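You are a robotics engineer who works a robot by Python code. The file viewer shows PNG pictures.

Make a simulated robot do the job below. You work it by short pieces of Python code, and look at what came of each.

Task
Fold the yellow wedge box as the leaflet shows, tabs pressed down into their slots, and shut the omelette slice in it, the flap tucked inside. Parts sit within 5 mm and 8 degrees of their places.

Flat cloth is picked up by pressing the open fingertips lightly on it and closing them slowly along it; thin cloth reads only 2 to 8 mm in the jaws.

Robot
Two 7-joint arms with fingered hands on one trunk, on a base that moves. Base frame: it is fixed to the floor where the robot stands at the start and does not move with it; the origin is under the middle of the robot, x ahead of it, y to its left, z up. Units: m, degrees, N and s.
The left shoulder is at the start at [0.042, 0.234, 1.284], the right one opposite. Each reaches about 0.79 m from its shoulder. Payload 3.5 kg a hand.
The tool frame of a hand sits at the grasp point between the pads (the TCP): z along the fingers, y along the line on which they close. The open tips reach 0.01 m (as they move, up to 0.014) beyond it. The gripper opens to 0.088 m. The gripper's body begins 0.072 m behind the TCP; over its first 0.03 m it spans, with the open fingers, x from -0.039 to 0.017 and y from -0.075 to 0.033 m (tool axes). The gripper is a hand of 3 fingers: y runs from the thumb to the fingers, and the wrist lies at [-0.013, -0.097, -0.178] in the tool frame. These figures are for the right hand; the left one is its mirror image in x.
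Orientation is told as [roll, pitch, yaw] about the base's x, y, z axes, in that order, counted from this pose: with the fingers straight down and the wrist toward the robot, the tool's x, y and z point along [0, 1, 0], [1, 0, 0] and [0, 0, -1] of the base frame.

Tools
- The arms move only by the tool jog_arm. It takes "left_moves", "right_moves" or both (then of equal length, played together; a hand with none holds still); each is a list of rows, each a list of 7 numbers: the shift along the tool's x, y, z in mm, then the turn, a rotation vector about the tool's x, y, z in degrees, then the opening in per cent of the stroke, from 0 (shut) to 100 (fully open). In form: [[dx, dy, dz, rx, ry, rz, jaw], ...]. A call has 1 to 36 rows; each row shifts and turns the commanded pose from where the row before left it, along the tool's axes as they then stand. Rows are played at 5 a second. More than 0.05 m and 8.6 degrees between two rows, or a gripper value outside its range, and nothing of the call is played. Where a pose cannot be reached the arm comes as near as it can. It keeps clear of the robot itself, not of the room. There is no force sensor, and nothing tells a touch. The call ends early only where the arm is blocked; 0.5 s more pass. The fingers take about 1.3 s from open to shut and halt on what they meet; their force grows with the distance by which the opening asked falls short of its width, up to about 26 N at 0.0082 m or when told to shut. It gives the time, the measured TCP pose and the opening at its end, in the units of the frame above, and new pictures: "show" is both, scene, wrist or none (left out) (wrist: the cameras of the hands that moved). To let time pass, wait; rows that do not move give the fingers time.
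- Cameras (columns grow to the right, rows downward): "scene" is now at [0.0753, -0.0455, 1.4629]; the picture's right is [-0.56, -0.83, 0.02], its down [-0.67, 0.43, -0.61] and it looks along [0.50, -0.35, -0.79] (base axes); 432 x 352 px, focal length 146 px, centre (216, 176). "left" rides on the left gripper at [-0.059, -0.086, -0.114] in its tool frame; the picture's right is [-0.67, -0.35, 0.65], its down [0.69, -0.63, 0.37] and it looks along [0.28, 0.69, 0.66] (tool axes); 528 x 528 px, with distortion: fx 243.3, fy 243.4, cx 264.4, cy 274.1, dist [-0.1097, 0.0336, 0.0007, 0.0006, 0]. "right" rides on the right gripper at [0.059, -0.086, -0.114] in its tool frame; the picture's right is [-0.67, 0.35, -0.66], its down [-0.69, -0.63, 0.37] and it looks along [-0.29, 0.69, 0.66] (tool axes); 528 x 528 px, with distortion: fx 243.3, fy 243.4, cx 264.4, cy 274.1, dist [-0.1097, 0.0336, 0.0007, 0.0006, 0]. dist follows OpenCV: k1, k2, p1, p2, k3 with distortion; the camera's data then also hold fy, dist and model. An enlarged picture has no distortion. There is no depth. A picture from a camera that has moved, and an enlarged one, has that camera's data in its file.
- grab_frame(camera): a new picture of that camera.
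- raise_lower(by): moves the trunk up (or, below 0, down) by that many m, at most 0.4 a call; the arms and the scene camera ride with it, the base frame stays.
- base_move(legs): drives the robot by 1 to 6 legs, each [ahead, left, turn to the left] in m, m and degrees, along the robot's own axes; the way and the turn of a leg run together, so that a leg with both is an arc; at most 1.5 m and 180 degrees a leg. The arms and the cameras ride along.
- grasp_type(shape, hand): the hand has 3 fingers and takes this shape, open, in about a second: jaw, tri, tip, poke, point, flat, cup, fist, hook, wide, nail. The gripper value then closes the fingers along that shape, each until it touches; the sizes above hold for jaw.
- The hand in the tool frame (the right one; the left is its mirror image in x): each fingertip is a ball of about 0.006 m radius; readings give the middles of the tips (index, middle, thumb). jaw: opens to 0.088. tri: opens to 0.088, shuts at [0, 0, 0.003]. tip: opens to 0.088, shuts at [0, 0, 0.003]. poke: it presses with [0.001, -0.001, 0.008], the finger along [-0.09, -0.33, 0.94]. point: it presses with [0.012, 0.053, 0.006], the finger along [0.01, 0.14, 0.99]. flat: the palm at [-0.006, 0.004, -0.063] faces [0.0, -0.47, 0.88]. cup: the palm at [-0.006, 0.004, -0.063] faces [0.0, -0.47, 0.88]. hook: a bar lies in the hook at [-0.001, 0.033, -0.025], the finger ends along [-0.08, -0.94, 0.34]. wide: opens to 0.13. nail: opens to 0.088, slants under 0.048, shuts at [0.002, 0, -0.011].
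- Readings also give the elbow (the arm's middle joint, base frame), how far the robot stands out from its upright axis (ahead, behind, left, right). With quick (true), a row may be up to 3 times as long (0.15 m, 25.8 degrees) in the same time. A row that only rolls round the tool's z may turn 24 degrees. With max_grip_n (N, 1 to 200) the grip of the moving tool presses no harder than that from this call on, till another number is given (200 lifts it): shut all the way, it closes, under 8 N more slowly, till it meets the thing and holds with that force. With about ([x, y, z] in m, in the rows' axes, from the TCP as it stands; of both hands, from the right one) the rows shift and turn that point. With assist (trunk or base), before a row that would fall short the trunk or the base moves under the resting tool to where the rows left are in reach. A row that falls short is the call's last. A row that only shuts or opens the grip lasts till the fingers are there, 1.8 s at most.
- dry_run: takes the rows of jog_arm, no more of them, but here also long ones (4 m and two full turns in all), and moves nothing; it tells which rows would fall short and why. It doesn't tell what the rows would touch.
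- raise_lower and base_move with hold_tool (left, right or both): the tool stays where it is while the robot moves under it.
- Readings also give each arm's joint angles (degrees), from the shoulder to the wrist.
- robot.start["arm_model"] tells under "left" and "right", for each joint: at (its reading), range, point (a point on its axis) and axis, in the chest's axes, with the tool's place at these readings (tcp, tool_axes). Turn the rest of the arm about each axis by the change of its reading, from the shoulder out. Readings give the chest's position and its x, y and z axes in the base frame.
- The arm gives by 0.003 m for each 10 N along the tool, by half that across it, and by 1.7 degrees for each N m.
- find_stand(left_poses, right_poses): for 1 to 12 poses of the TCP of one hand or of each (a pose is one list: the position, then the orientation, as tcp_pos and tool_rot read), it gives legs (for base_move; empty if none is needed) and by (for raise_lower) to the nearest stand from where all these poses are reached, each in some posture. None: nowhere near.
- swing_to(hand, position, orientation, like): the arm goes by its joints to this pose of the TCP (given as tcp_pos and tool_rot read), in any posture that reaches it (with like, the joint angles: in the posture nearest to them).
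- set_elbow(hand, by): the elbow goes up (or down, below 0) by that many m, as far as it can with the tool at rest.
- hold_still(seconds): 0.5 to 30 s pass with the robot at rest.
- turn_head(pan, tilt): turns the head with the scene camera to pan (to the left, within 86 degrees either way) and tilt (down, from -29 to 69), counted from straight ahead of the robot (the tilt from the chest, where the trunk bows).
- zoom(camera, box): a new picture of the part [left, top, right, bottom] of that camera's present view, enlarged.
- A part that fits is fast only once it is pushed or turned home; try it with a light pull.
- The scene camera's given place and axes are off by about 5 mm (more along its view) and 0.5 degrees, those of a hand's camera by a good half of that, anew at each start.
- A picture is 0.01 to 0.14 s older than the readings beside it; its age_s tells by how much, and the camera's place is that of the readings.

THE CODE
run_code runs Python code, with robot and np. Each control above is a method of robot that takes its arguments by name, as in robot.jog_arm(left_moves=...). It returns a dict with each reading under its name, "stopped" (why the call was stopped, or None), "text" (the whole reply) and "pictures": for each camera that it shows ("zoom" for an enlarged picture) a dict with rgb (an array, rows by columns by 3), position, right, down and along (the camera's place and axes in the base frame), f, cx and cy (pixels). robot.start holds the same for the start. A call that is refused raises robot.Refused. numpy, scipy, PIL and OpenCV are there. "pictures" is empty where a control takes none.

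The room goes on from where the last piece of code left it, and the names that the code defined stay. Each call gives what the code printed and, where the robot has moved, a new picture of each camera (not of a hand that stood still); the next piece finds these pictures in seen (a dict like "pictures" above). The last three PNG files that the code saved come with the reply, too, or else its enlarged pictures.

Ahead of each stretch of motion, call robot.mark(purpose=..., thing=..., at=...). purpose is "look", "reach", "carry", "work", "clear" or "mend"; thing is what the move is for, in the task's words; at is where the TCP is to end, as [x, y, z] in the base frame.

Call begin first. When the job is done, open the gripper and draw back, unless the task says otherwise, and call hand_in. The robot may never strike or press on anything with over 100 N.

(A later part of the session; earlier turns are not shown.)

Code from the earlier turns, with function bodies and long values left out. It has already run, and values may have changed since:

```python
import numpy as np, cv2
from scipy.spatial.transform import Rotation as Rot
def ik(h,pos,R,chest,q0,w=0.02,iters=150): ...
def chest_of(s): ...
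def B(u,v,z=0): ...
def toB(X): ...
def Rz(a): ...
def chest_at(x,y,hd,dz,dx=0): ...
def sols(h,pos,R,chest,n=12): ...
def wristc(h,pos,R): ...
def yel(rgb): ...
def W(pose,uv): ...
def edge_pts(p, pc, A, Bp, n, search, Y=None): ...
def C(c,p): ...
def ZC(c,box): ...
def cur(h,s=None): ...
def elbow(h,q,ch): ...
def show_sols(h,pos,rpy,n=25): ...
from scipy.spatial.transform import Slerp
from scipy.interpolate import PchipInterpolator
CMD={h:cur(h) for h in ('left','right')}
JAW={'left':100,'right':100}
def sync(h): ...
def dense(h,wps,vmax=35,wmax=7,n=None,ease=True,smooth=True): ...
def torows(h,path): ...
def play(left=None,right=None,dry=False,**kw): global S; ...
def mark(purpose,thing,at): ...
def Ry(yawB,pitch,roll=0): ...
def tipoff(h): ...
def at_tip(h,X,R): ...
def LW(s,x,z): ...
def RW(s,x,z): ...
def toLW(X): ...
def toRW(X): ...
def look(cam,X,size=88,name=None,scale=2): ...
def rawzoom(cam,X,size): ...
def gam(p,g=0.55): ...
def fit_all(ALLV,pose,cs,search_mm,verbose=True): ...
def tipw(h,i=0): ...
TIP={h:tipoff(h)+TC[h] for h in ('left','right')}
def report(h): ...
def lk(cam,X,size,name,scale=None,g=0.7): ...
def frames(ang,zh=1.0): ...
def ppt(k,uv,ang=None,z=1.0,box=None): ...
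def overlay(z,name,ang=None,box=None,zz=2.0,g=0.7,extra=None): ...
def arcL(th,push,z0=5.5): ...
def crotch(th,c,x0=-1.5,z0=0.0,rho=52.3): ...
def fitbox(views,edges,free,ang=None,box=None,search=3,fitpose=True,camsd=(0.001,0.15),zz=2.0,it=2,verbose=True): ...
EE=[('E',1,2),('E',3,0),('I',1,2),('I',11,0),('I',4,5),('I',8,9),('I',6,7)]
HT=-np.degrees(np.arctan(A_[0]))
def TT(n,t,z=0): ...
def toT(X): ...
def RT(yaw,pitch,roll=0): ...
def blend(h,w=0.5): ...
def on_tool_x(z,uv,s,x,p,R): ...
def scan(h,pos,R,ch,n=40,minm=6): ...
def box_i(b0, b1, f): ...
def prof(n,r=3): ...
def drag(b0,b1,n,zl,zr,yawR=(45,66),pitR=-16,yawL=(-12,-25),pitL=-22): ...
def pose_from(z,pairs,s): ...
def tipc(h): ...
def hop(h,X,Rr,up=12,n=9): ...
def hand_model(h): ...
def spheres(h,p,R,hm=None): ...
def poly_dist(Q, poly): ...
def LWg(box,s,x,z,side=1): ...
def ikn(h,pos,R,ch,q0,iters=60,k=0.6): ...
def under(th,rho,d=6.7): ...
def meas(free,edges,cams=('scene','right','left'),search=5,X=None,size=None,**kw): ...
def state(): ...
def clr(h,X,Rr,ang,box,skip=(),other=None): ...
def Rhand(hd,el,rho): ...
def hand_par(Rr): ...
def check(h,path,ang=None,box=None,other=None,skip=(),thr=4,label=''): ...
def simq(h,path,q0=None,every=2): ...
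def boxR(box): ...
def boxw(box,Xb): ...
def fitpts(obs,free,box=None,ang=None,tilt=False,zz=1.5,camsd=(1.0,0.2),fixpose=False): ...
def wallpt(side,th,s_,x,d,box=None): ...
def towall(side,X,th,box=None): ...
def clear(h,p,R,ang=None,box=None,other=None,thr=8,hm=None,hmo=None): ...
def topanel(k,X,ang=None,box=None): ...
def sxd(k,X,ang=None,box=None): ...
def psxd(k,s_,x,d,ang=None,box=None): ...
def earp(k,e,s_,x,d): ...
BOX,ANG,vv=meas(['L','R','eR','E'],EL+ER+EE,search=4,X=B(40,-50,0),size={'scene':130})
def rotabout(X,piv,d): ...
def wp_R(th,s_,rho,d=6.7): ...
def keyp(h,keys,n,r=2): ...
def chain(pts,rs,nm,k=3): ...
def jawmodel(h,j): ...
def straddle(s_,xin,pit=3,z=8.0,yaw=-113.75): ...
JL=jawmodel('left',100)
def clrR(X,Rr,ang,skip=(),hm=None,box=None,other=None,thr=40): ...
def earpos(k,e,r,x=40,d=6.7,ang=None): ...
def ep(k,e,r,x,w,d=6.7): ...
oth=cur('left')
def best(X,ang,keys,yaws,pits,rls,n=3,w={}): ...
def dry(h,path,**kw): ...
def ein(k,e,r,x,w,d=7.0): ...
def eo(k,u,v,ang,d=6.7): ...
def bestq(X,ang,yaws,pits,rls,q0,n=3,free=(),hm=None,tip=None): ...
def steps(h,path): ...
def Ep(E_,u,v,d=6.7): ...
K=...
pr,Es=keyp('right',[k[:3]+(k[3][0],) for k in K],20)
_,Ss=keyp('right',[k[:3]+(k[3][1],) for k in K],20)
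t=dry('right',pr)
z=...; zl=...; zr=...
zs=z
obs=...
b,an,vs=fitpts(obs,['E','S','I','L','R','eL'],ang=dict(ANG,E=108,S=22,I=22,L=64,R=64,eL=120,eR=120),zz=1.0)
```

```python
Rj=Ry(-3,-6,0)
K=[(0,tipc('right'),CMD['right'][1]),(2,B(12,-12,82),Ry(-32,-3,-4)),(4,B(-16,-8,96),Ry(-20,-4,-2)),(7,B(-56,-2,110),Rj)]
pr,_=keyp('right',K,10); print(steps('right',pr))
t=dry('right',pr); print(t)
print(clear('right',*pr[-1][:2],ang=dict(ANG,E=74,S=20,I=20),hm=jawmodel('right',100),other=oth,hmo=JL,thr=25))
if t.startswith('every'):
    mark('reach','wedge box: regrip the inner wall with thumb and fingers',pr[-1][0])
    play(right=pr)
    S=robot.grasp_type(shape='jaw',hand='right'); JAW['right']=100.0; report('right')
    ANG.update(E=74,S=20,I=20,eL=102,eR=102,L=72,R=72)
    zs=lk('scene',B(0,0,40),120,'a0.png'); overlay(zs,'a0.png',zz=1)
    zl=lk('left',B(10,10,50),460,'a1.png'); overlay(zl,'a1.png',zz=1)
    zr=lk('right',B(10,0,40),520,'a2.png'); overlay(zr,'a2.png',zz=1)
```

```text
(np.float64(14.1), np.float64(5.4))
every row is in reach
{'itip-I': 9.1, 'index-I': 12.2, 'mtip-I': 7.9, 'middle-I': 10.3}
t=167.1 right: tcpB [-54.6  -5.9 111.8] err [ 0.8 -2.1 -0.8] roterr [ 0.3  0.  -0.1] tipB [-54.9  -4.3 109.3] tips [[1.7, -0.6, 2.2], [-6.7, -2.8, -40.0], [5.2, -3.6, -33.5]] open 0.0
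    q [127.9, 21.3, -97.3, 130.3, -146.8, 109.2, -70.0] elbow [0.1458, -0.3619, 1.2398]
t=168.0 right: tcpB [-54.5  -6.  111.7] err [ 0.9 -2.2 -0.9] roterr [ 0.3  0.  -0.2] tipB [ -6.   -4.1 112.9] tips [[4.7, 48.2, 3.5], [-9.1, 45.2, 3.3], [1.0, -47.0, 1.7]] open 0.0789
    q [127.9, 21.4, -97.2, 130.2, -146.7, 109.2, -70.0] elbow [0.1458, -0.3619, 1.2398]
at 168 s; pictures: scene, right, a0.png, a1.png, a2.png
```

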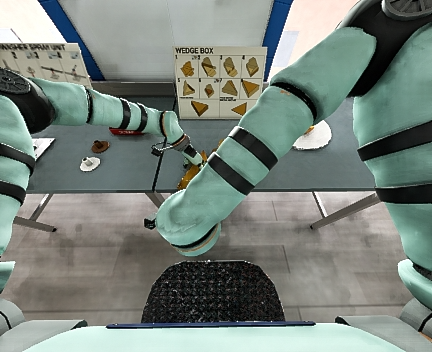

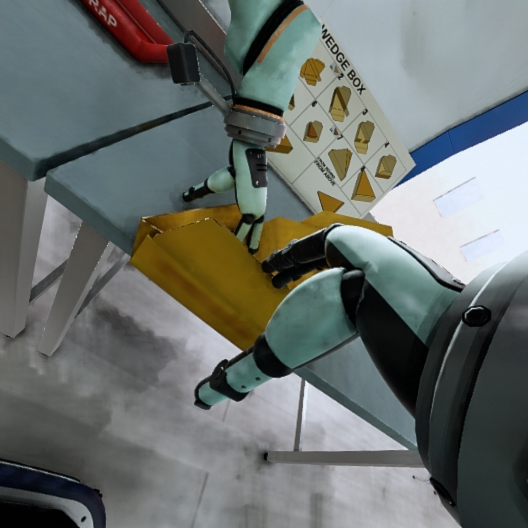

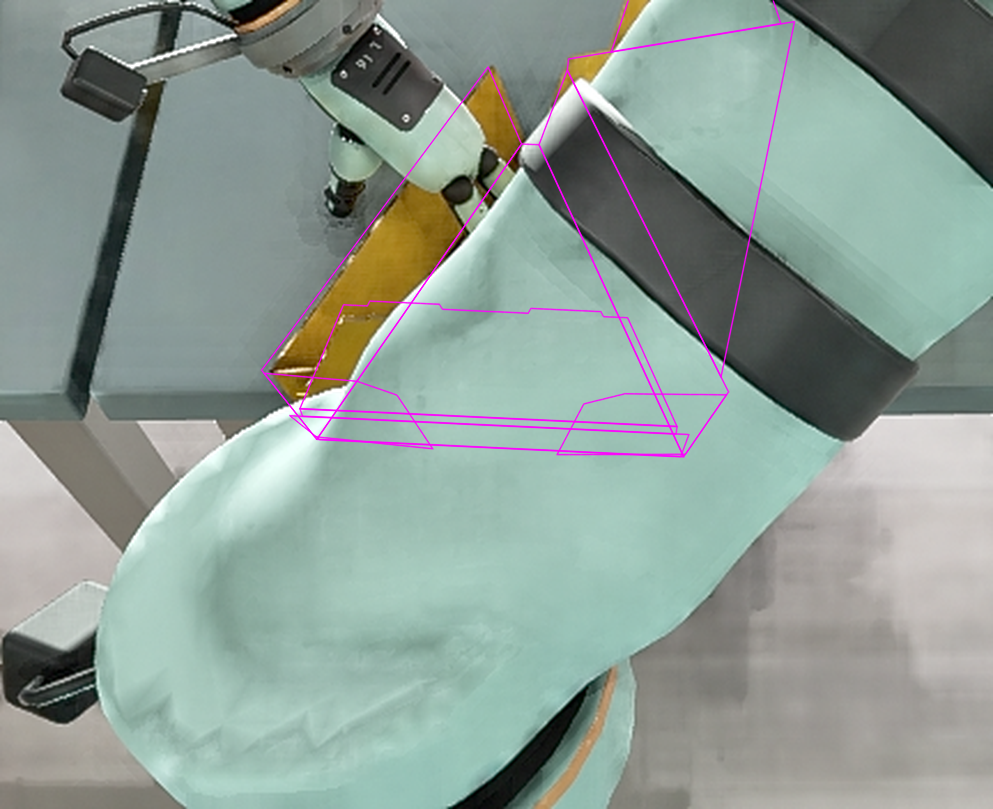

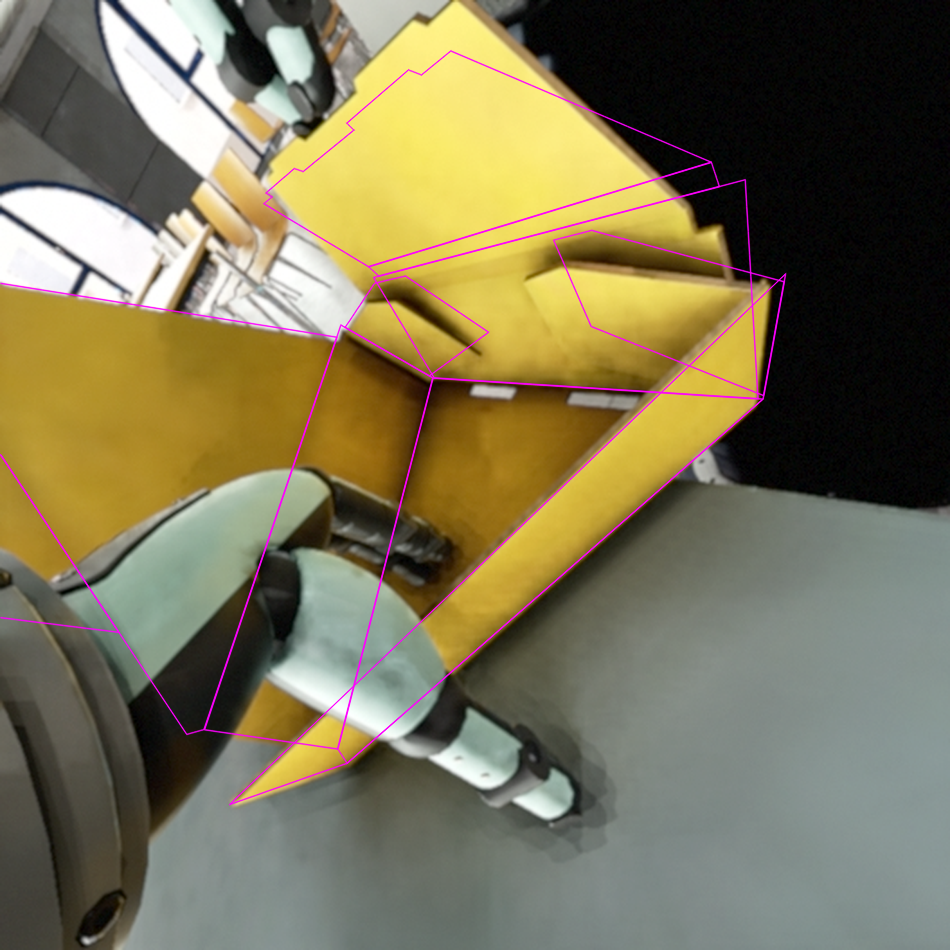

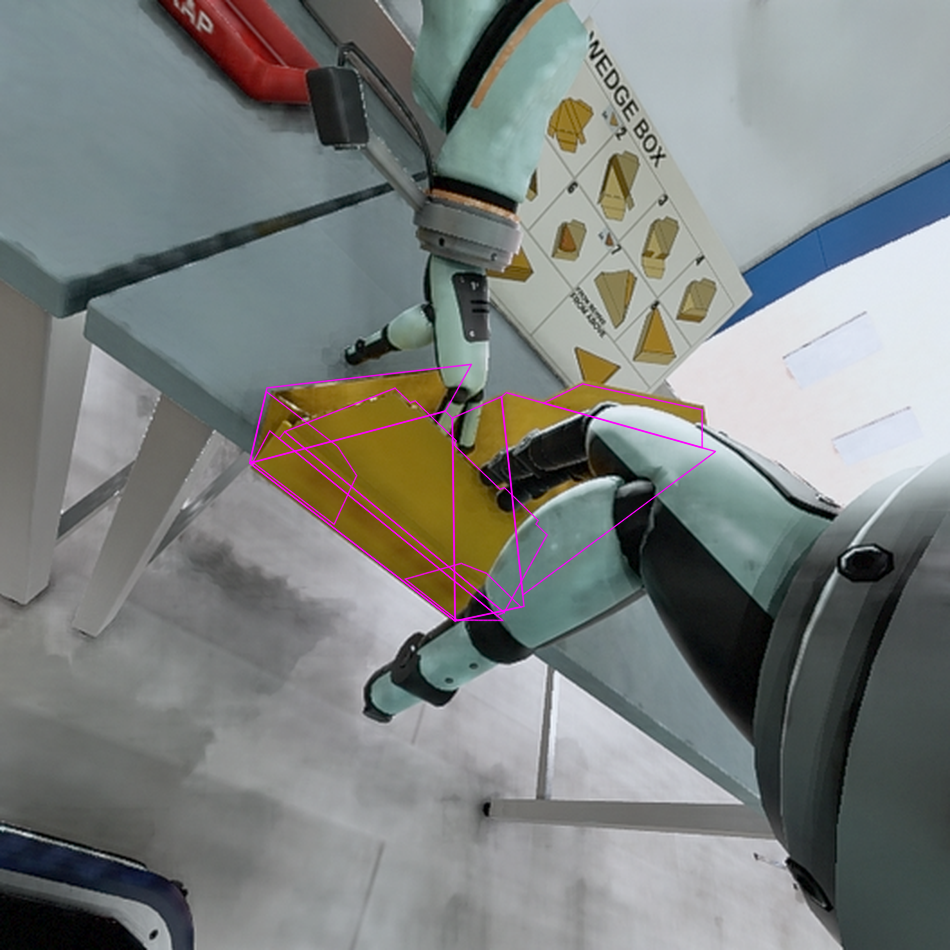

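```python
obs=[(zl,(457,0),'I',(-110.8,53)),(zl,(265,180),'I',(-110.8,-53)),(zl,(420,14),'I',(-113,43)),(zl,(357,78),'I',(-113,17)),(zl,(721,228),'E',(-54.4,79.7)),(zl,(692,207),'S',(-60.2,74.6)),(zl,(767,283),'L',(21,129)),(zl,(231,803),'L',(195,52.4)),(zl,(526,279),'eL',(-37.8,142.4)),(zl,(565,263),'eL',(-21,143.8)),
     (zl,(433,378),'floor',(0,-81.2)),(zl,(762,399),'floor',(0,81.2)),(zl,(343,330),'R',(21,-129)),(zl,(398,302),'eR',(-21,-143.8)),(zl,(482,354),'eR',(-53.5,-105.9)),
     (zr,(393,398),'I',(-110.8,53)),(zr,(274,390),'L',(21,129)),(zr,(252,465),'floor',(0,81.2)),(zr,(281,420),'E',(-54.4,79.7)),(zs,(272,372),'L',(21,129)),(zs,(490,68),'L',(195,52.4)),(zs,(340,320),'I',(-110.8,53))]
b,an,vs=fitpts(obs,['E','S','I','L','R','eL','eR'],ang=dict(ANG,E=86,S=5,I=5,L=75,R=74,eL=114,eR=114),zz=1.0)
overlay(vs[0],'a1.png',an,b,zz=1); overlay(vs[1],'a2.png',an,b,zz=1)
p,R=cur('right'); print([topanel('I',p+R@np.array(t),an,b).round(1) for t in S['right_fingertips']])
```

```text
T [ -27.3 -123.3   -0. ] hd -3.0 tilt [0 0] {'E': (np.float64(85.0), np.float64(1.3)), 'S': (np.float64(-50.4), np.float64(9.5)), 'I': (np.float64(62.5), np.float64(8.5)), 'L': (np.float64(74.1), np.float64(1.1)), 'R': (np.float64(74.0), np.float64(1.7)), 'eL': (np.float64(110.0), np.float64(1.3)), 'eR': (np.float64(108.8), np.float64(1.5))} res [0.9 0.9 0.4 0.8 2.  2.  1.1 0.4 2.  1.4 2.4 1.6 1.1 9.6 1.4 1.2 1.6 0.3 3.1 1.7 0.6 0.6]
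[array([-114.8,   -2.6,   -4.5]), array([-114.1,  -16.1,   -8.3]), array([-95. ,  -0.2, -97.7])]
at 168 s; pictures: a1.png, a2.png
```

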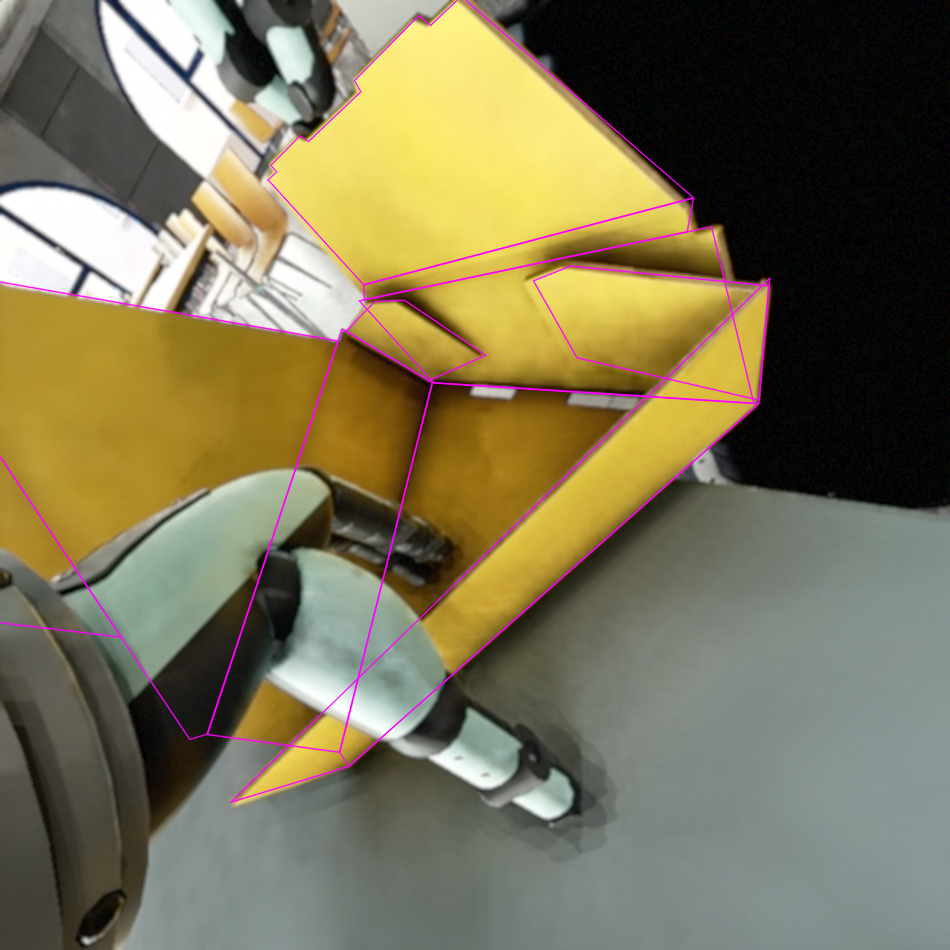

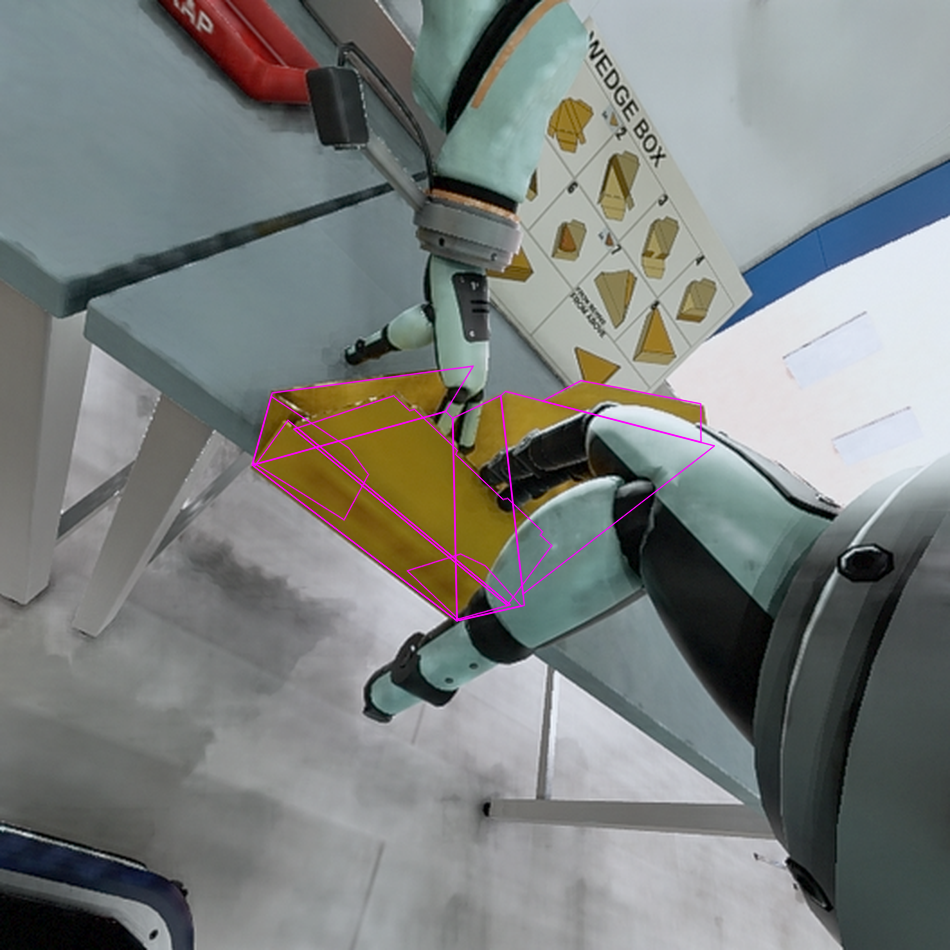

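```python
BOX.update(O=(BOX['O']+b['O'])/2,h=(BOX['h']+b['h'])/2); ANG.update(an); ANG.update(S=6,I=6,E=85)
def ftip(j): return np.array([-0.002,0.006+0.000435*j,0.003])
def ttip(j): return np.array([0,-0.007-0.00043*j,0.003-0.00002*j])
def angpsi(psi,E_=87): si=(180-psi-E_)/2; return dict(ANG,E=E_,S=si,I=si)
def ipt(psi,r,E_=87,d=6.8,v=-1): return eo('I',-60.2-r,v,angpsi(psi,E_),d)
def keyj(h,keys,n,r=2,tip=ftip):
    """keys: (t,Xtip,R,j,extra)"""
    T=np.array([k[0] for k in keys],float); ts=np.clip(T[0]+prof(n,r)*(T[-1]-T[0]),T[0],T[-1])
    X=PchipInterpolator(T,np.array([k[1] for k in keys]))(ts); RR=Slerp(T,Rot.from_matrix(np.array([k[2] for k in keys])))(ts).as_matrix()
    J=np.interp(ts,T,[k[3] for k in keys]); ex=np.interp(ts,T,[k[4] if len(k)>4 else 0 for k in keys])
    last=keys[0][3]
    for i in range(n):
        if abs(J[i]-last)<4 and i<n-1 or (abs(J[i]-J[-1])<4 and J[i]!=J[-1] and False): J[i]=last
        last=J[i]
    return [(x-r_@tip(j),r_,float(j)) for x,r_,j in zip(X,RR,J)],ex
X0=CMD['right'][0]+CMD['right'][1]@ftip(100); print(toB(X0),toB(ipt(83,44,85)))
K=[(0,X0,CMD['right'][1],100,83),(1.6,ipt(83,52,85,16),Ry(-2,-7,0),76,83),(3.2,ipt(83,44,85,15),Ry(-1,-8,0),52,83),(4.2,ipt(82,43,85,12),Ry(-1,-8,0),52,82),(5.8,ipt(64,42,86,9),Ry(0,-9,0),52,64),
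   (7.6,ipt(40,41,86,7.5),Ry(0,-10,0),52,40),(9.4,ipt(15,39,86),Ry(0,-12,0),52,15),(11.6,ipt(-18,36,86),Ry(0,-12,0),52,-18)]
pr,ps=keyj('right',K,17); print(steps('right',pr))
for i,(w,p_) in enumerate(zip(pr,ps)):
    c=clear('right',w[0],w[1],ang=dict(angpsi(p_,86),L=80,R=80,eL=112,eR=112),hm=jawmodel('right',w[2]),other=oth,hmo=JL,thr=4)
    print(i,round(p_),round(w[2]),toB(w[0]+w[1]@ftip(w[2])).round(0),toB(w[0]+w[1]@ttip(w[2])).round(0),c)
print(dry('right',pr))
```

```text
[ -6.6105  -7.6827 114.7814] [ -6.0271  -1.     105.4929]
(np.float64(9.9), np.float64(0.9))
0 83 100 [ -8.  -6. 115.] [-107.    1.  106.] {}
1 83 88 [-12.  -3. 115.] [-101.    3.  106.] {}
2 83 77 [-14.  -1. 115.] [-93.   4. 106.] {}
3 83 65 [-14.  -1. 111.] [-83.   3. 104.] {}
4 83 54 [-14.  -1. 107.] [-73.   2. 100.] {}
5 82 54 [-12.  -1. 106.] [-71.   2.  98.] {}
6 77 54 [ -7.  -1. 105.] [-66.   2.  97.] {}
7 68 54 [  3.  -1. 103.] [-56.   1.  96.] {'itip-I': 3.6, 'index-I': 3.7, 'mtip-I': 3.0, 'middle-I': 2.8}
8 59 54 [ 12.  -1. 101.] [-47.   1.  93.] {'itip-I': 2.4, 'index-I': 3.3, 'mtip-I': 1.6, 'middle-I': 2.4}
9 49 54 [20. -1. 97.] [-39.   1.  88.] {'itip-I': 1.5, 'index-I': 3.3, 'mtip-I': 0.7, 'middle-I': 2.5}
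10 38 54 [26. -1. 92.] [-33.   1.  82.] {'itip-I': 1.2, 'index-I': 3.9, 'mtip-I': 0.4, 'middle-I': 3.1}
11 27 54 [32. -1. 85.] [-27.   1.  75.] {'itip-I': 0.7, 'mtip-I': 0.0, 'middle-I': 3.5}
12 17 54 [35. -1. 78.] [-23.   1.  67.] {'itip-I': 0.3, 'mtip-I': -0.3, 'middle-I': 3.9}
13 5 54 [36. -1. 70.] [-22.   1.  59.] {'itip-I': 0.8, 'mtip-I': 0.3}
14 -6 54 [37. -1. 62.] [-21.   1.  51.] {'itip-I': 0.6, 'mtip-I': 0.3, 'index-other index': 28.3}
15 -14 54 [37. -1. 57.] [-21.   1.  46.] {'itip-I': 0.3, 'mtip-I': 0.1, 'index-other index': 26.3}
16 -18 52 [37. -1. 54.] [-20.   1.  43.] {'itip-I': 0.1, 'mtip-I': -0.1, 'index-other index': 25.4}
every row is in reach
at 168 s; pictures: scene
```

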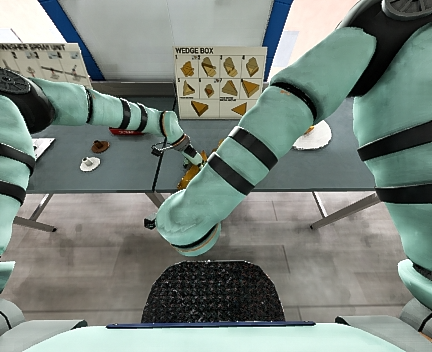

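```python
K=[(0,X0,CMD['right'][1],100,83),(1.6,ipt(83,51,85,16),Ry(-2,-7,0),76,83),(3.1,ipt(83,42,85,15),Ry(-1,-8,0),52,83),(4.2,ipt(82,41,85,11),Ry(-1,-8,0),52,82),(5.8,ipt(64,40,86,8.5),Ry(0,-9,0),52,64),
   (7.6,ipt(40,39,86,7.5),Ry(0,-10,0),52,40),(9.4,ipt(15,37,86),Ry(0,-12,0),52,15),(11.6,ipt(-18,35,86),Ry(0,-12,0),52,-18)]
pr,ps=keyj('right',K,17); print([round(w[2]) for w in pr])
pr=[(w[0],w[1],w[2] if i<4 else 52.0) for i,w in enumerate(pr)]
mark('work','wedge box: roll the inner wall over the ears',pr[-1][0])
play(right=pr)
ANG.update(angpsi(-18,86)); ANG.update(L=82,R=82,eL=112,eR=112)
zs=lk('scene',B(0,0,40),120,'a0.png'); overlay(zs,'a0.png',zz=1)
zl=lk('left',B(10,10,40),400,'a1.png'); overlay(zl,'a1.png',zz=1)
zr=lk('right',B(10,20,40),460,'a2.png'); overlay(zr,'a2.png',zz=1)
```

```text
[100, 88, 77, 64, 52, 52, 52, 52, 52, 52, 52, 52, 52, 52, 52, 52, 52]
t=172.1 right: tcpB [ 6.3  0.3 66. ] err [-1.2 -0.7 14.5] roterr [ 0.2 -2.5 -0.2] tipB [35.8  5.2 69.7] tips [[5.1, 29.6, 3.5], [-9.5, 30.4, 1.9], [-0.9, -30.5, 2.9]] open 0.0474
    q [131.0, 15.3, -114.6, 122.9, -154.6, 95.2, -58.6] elbow [0.1429, -0.3321, 1.2341]
at 172 s; pictures: scene, right, a0.png, a1.png, a2.png
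```

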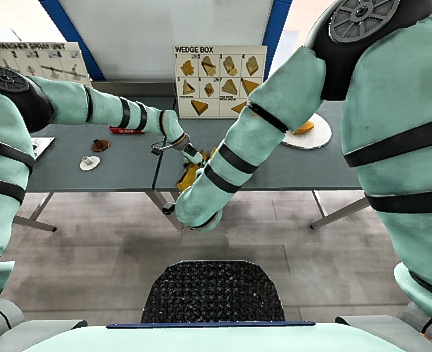

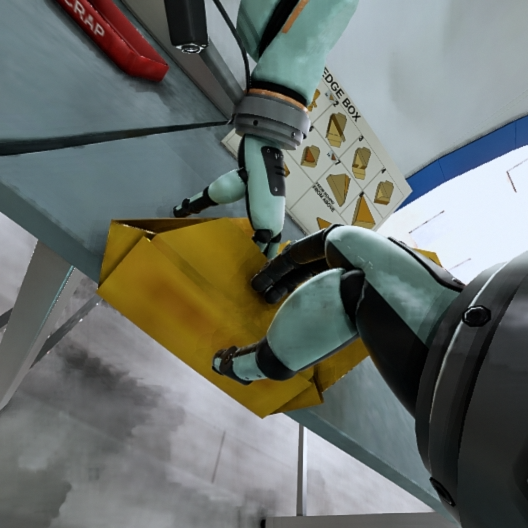

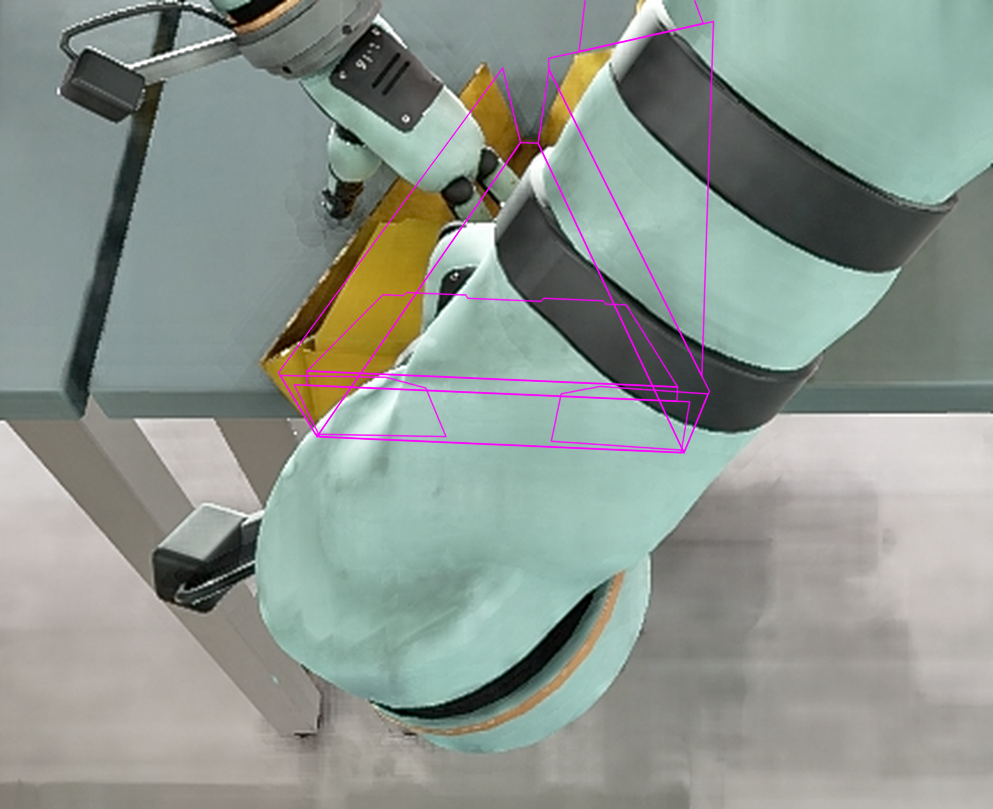

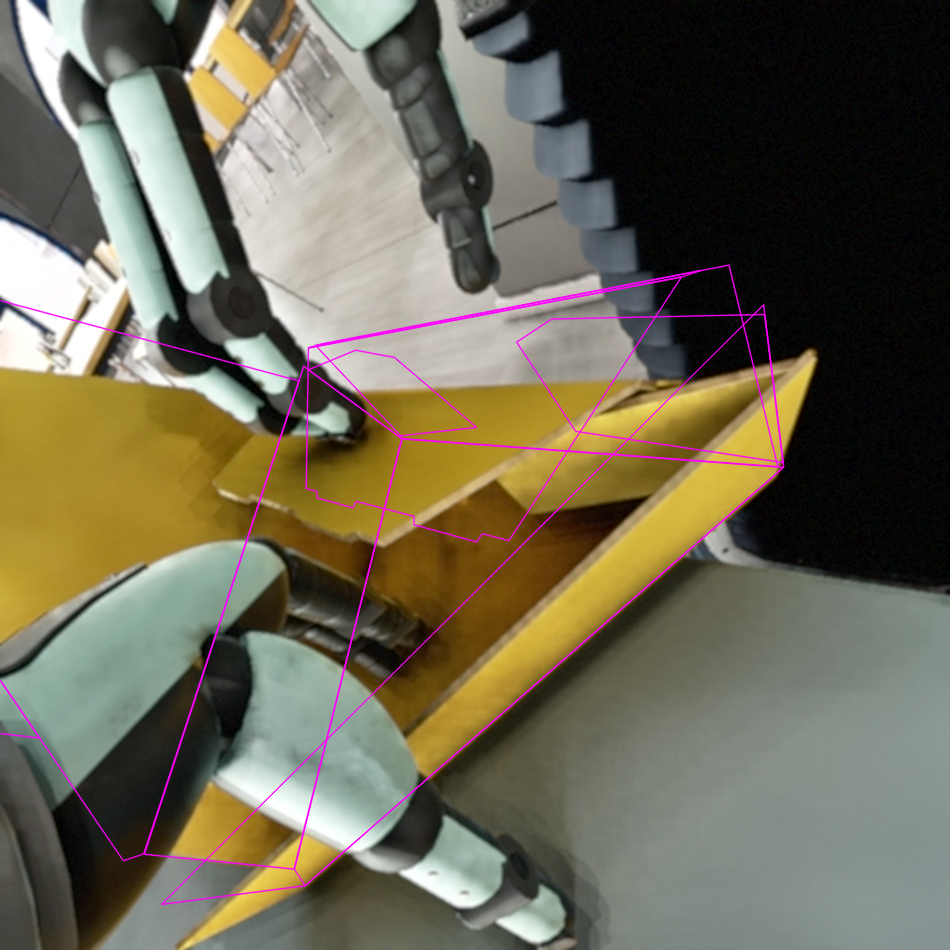

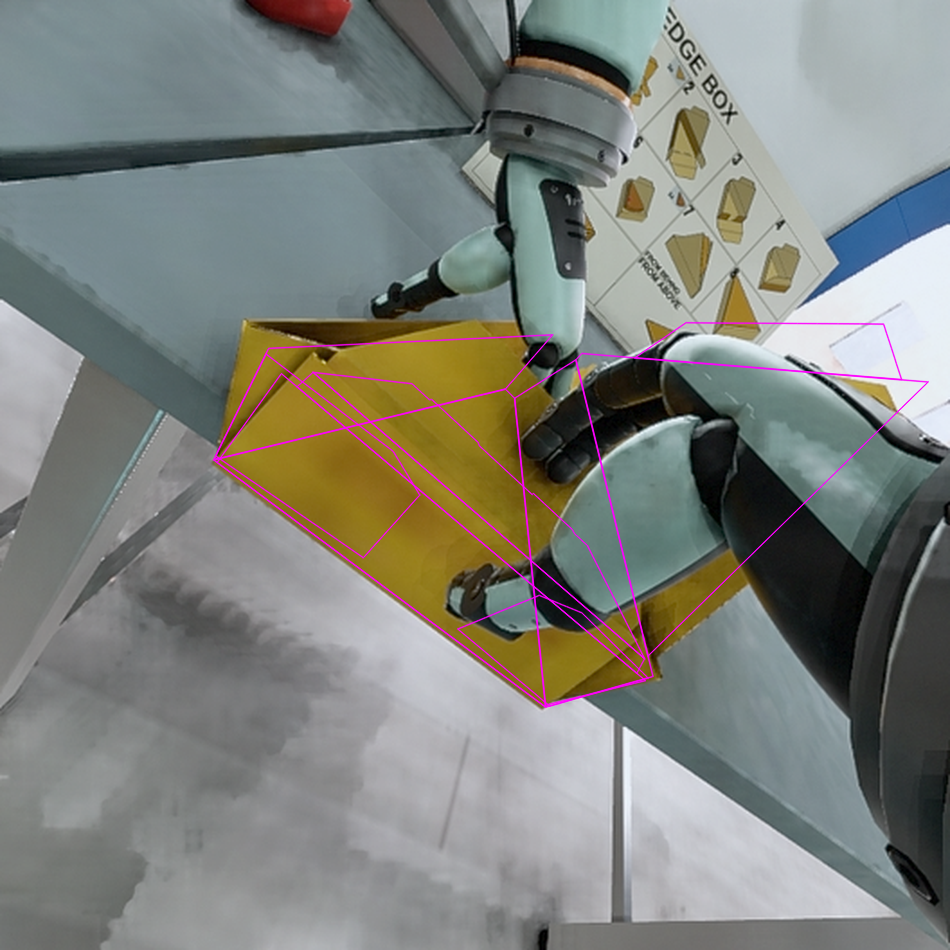

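```python
X0=CMD['right'][0]+CMD['right'][1]@ftip(52)
K=[(0,X0,CMD['right'][1],52),(1.6,B(33,-1,74),Ry(0,-11,0),52),(3.4,B(12,-3,92),Ry(-3,-9,0),52),(5.2,B(-14,-10,100),Ry(-8,-7,0),52),(6.6,B(-24,-30,96),Ry(-14,-6,0),52)]
pr,_=keyj('right',K,9); print(steps('right',pr))
t=dry('right',pr); print(t)
mark('mend','wedge box: back off from the jammed inner wall',pr[-1][0])
play(right=pr)
ANG.update(E=86,S=8,I=8,L=74,R=74,eL=112,eR=112)
zl=lk('left',B(10,10,50),460,'a1.png'); overlay(zl,'a1.png',zz=1)
zr=lk('right',B(10,0,40),520,'a2.png'); overlay(zr,'a2.png',zz=1)
```

```text
(np.float64(15.7), np.float64(3.4))
every row is in reach
t=174.5 right: tcpB [-51.7 -22.1  96.1] err [-0.2 -1.   0.1] roterr [ 0.1 -0.3 -0. ] tipB [-21.5 -23.4  96. ] tips [[6.1, 29.5, 3.0], [-9.0, 28.9, 3.6], [-0.9, -30.5, 2.9]] open 0.046
    q [134.4, 18.2, -103.8, 128.8, -136.4, 102.9, -56.0] elbow [0.1333, -0.3377, 1.2581]
at 174 s; pictures: scene, right, a1.png, a2.png
```

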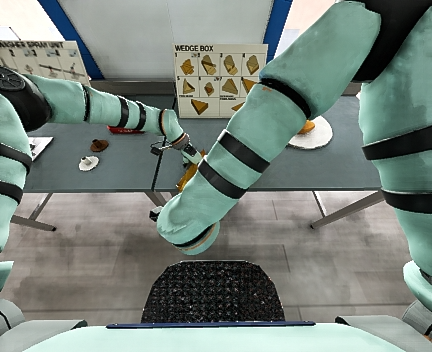

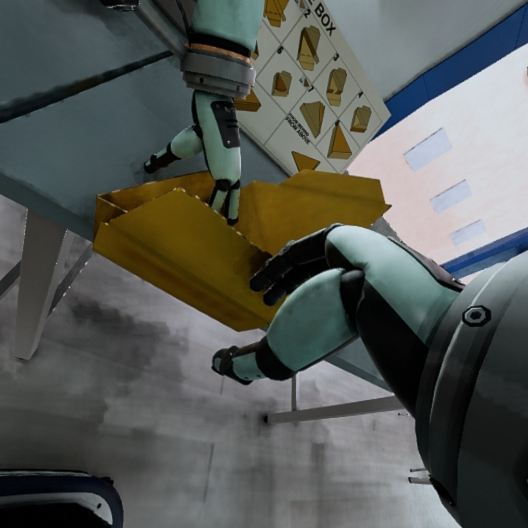

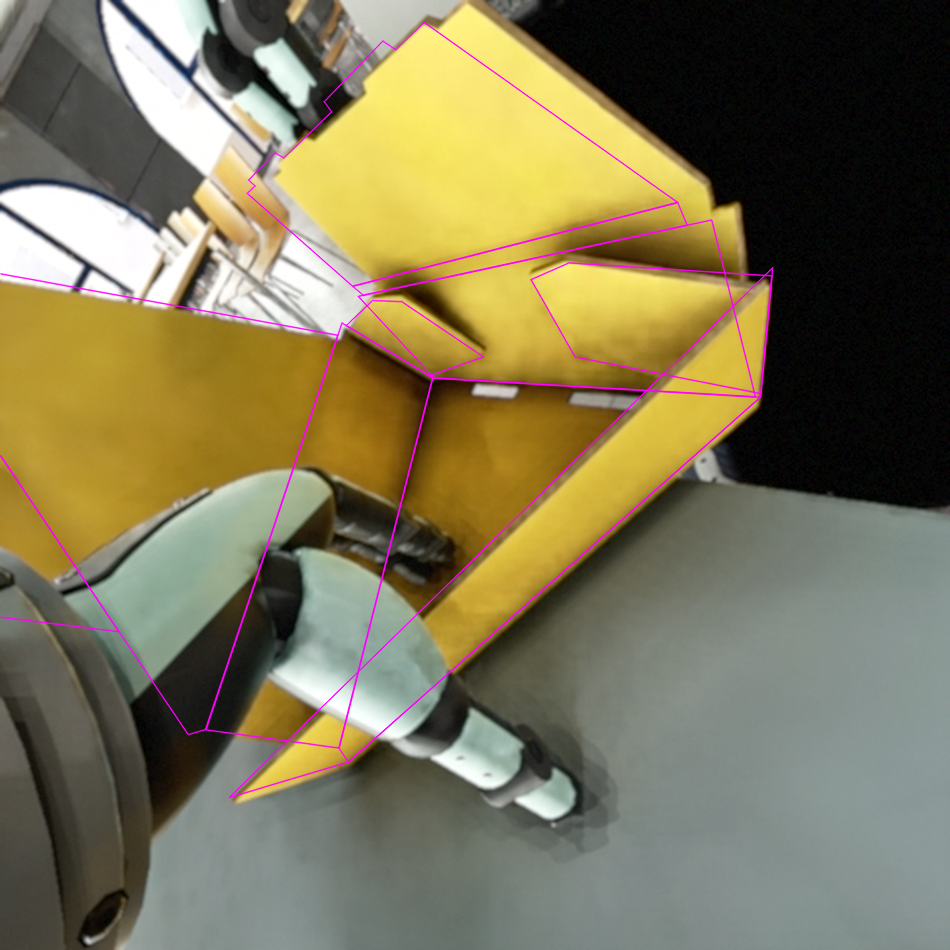

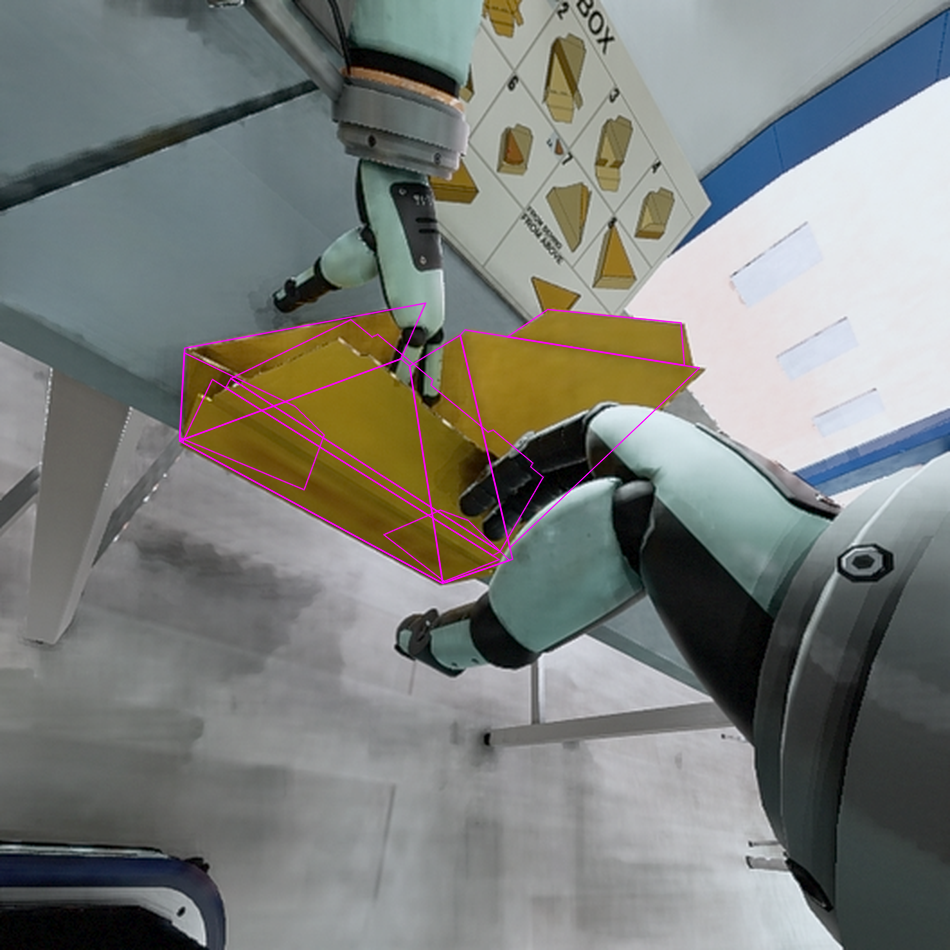

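```python
obs=[(zl,(468,2),'I',(-110.8,53)),(zl,(275,178),'I',(-110.8,-53)),(zl,(428,17),'I',(-113,43)),(zl,(365,82),'I',(-113,17)),(zl,(738,205),'E',(-54.4,79.7)),(zl,(710,186),'S',(-60.2,74.6)),(zl,(768,285),'L',(21,129)),(zl,(238,801),'L',(195,52.4)),(zl,(531,273),'eL',(-37.8,142.4)),(zl,(571,258),'eL',(-21,143.8)),
     (zl,(433,378),'floor',(0,-81.2)),(zl,(760,400),'floor',(0,81.2)),(zl,(343,330),'R',(21,-129)),(zl,(405,293),'eR',(-21,-143.8)),(zl,(485,349),'eR',(-53.5,-105.9)),
     (zr,(340,339),'I',(-110.8,53)),(zr,(188,349),'L',(21,129)),(zr,(181,441),'floor',(0,81.2)),(zr,(201,393),'E',(-54.4,79.7)),(zr,(704,369),'lid',(138.7,-226.1)),(zr,(443,583),'floor',(0,-81.2))]
b,an,vs=fitpts(obs,['E','I','L','R','eL','eR'],ang=dict(ANG,E=78,S=11,I=11),zz=1.0)
BOX.update(O=(BOX['O']+b['O'])/2,h=(BOX['h']+b['h'])/2); ANG.update(an)
overlay(vs[0],'a1.png',an,b,zz=1)
X0=CMD['right'][0]+CMD['right'][1]@ftip(52)
Rp=Ry(-24,-6,4)
def wpf(th,s_,x,d): return wp_R(th,s_,x,d+7)   # index tip is 7 mm left of the mid point of the two tips
K=[(0,X0,CMD['right'][1],52,74),(2.2,B(-26,-78,84),Ry(-22,-6,2),52,74),(4,wpf(74,-10,58,16),Rp,52,74),(5.2,wpf(74,0,44,13),Rp,52,74),(6.2,wpf(80,1,43,6.7),Rp,52,79),(8,wpf(96,1,43,6.7),Rp,52,92),(8.5,wpf(96,1,43,6.7),Rp,52,92)]
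pr,ths=keyj('right',K,13); print(steps('right',pr))
for i,(w,th) in enumerate(zip(pr,ths)):
    print(i,round(th),toB(w[0]+w[1]@ftip(52)).round(0),clear('right',w[0],w[1],ang=dict(ANG,R=th),hm=jawmodel('right',52),thr=5))
print(dry('right',pr))
```

```text
T [ -27.4 -123.3   -0. ] hd -3.3 tilt [0 0] {'E': (np.float64(75.3), np.float64(1.1)), 'I': (np.float64(15.2), np.float64(2.1)), 'L': (np.float64(73.7), np.float64(1.0)), 'R': (np.float64(73.8), np.float64(0.7)), 'eL': (np.float64(107.8), np.float64(1.2)), 'eR': (np.float64(105.5), np.float64(1.4))} res [ 0.6  0.7  0.5  1.   1.4  1.9  0.4  1.1  2.6  1.8  2.3  1.6  1.2 10.5  2.3  0.6  0.5  0.6  1.4  1.7  0.6]
(np.float64(30.9), np.float64(2.8))
0 74 [-27. -35.  96.] {}
1 74 [-29. -46.  94.] {}
2 74 [-29. -63.  89.] {}
3 74 [-25. -81.  83.] {}
4 74 [ -11. -104.   68.] {}
5 74 [   5. -120.   52.] {}
6 74 [  11. -115.   42.] {}
7 75 [  12. -108.   38.] {'index-lid': 3.0}
8 79 [   9. -100.   41.] {'itip-R': 1.0, 'index-R': 0.8, 'itip-eR': 3.2, 'index-eR': 3.6, 'index-lid': -0.5}
9 84 [  7. -94.  43.] {'itip-R': -1.8, 'index-R': -1.5, 'itip-eR': 1.1, 'index-eR': 2.0, 'itip-lid': 3.4, 'index-lid': -1.2}
10 90 [  5. -90.  45.] {'itip-R': -2.3, 'index-R': -1.5, 'itip-eR': 0.6, 'index-eR': 1.9, 'itip-lid': 2.2, 'index-lid': -1.1}
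11 92 [  5. -89.  45.] {'itip-R': -1.2, 'index-R': -0.2, 'itip-eR': 1.4, 'index-eR': 2.8, 'itip-lid': 2.8, 'index-lid': 0.1}
12 92 [  5. -89.  45.] {'itip-R': -1.2, 'index-R': -0.2, 'itip-eR': 1.4, 'index-eR': 2.8, 'itip-lid': 2.8, 'index-lid': 0.1}
every row is in reach
at 174 s; pictures: scene, a1.png
```

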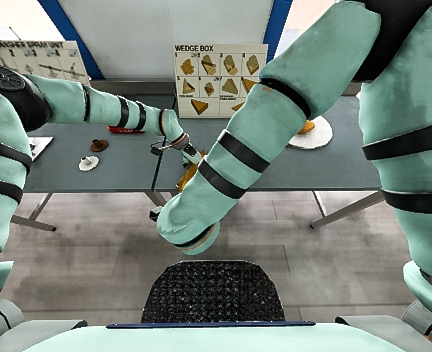

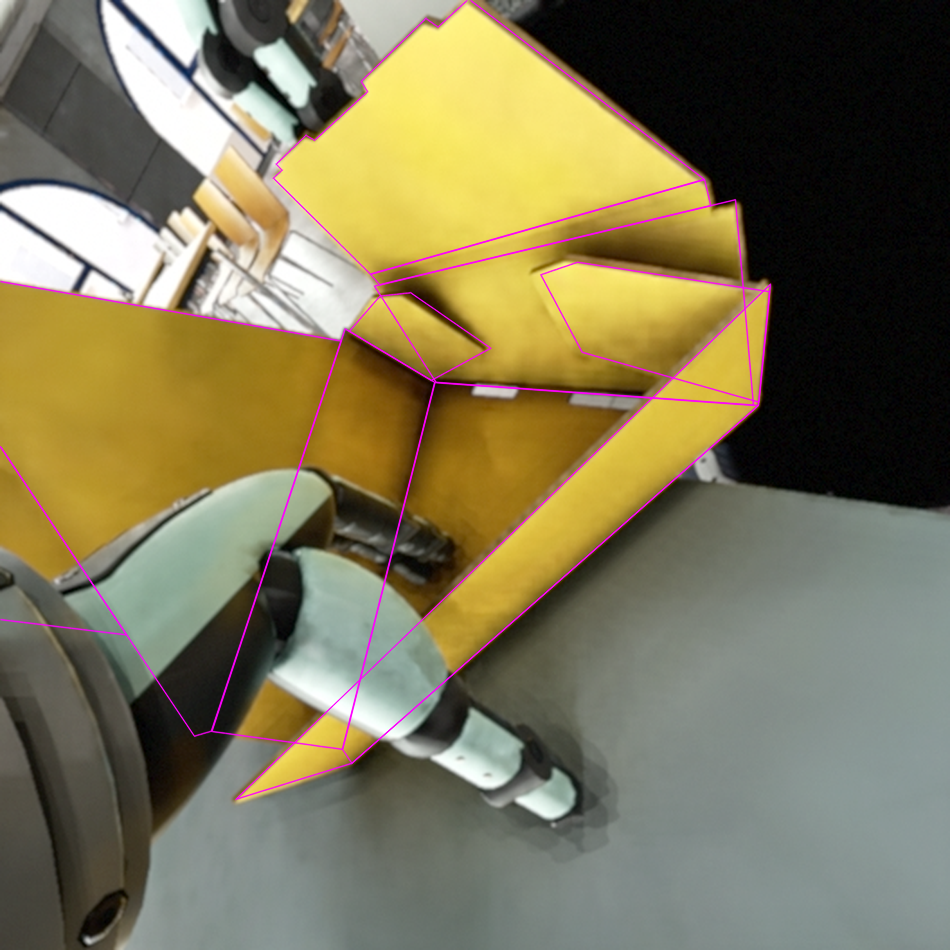

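```python
K2=K+[(10,wpf(86,-6,46,14),Rp,52,86),(12,B(-24,-84,78),Ry(-20,-6,2),52,86),(14.5,B(-26,-30,98),Ry(-10,-6,0),52,86)]
pr,ths=keyj('right',K2,22); print(steps('right',pr))
for i,(w,th) in enumerate(zip(pr,ths)):
    if i>11: print(i,round(th),toB(w[0]+w[1]@ftip(52)).round(0),clear('right',w[0],w[1],ang=dict(ANG,R=th),hm=jawmodel('right',52),thr=5))
t=dry('right',pr); print(t)
if t.startswith('every'):
    mark('mend','wedge box: stand the right side wall upright',pr[12][0])
    play(right=pr)
    ANG.update(R=86,eR=108)
    b,an,vs=meas(['L','R','E','I'],[('L',1,2),('L',2,3),('lid',1,2),('lid',3,0),('flap',1,2),('flap',2,3),('flap',3,0)]+EE,X=B(10,0,50),size={'scene':150,'right':520,'left':480},cams=('right','left'),search=4,zz=1.0)
    print(toT(b['O']),b['h']-HT)
    overlay(vs[0],'a1.png',an,b,zz=1); overlay(vs[1],'a2.png',an,b,zz=1)
```

```text
(np.float64(29.2), np.float64(2.9))
12 91 [  5. -90.  45.] {'itip-R': -1.1, 'index-R': -0.2, 'itip-eR': 1.3, 'index-eR': 2.7, 'itip-lid': 2.8, 'index-lid': 0.2}
13 88 [   5. -100.   45.] {}
14 86 [   3. -106.   46.] {}
15 86 [  -8. -101.   56.] {}
16 86 [-20. -90.  72.] {}
17 86 [-25. -79.  81.] {}
18 86 [-28. -65.  89.] {}
19 86 [-29. -49.  94.] {}
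20 86 [-27. -37.  97.] {}
21 86 [-26. -30.  98.] {}
every row is in reach
t=179.2 right: tcpB [-53.2 -24.3  97.3] err [ 0.7 -1.3 -0.7] roterr [ 0.2 -0.1 -0.2] tipB [-24.9 -24.4  97. ] tips [[5.0, 27.8, 2.9], [-9.0, 28.9, 3.6], [-0.9, -30.5, 2.9]] open 0.046
    q [133.2, 19.3, -104.4, 130.6, -139.5, 101.6, -57.2] elbow [0.1334, -0.3443, 1.2598]
box shift [-0.2  1.3  0. ] turn -0.17 {'L': (np.float64(73.8), np.float64(0.5)), 'R': (np.float64(87.2), np.float64(0.3)), 'E': (np.float64(76.9), np.float64(0.5)), 'I': (np.float64(12.3), np.float64(1.0))} rms mm 0.28 edges [(0, 'E1'), (0, 'E3'), (0, 'I11'), (0, 'L2'), (0, 'flap3'), (0, 'lid1'), (0, 'lid3'), (1, 'E1'), (1, 'I1'), (1, 'I11'), (1, 'I4'), (1, 'I6'), (1, 'I8'), (1, 'L1'), (1, 'L2'), (1, 'lid1')]
[ -27.7071 -121.6459   -0.0001] -3.432700619719096
at 179 s; pictures: scene, right, a1.png, a2.png
```

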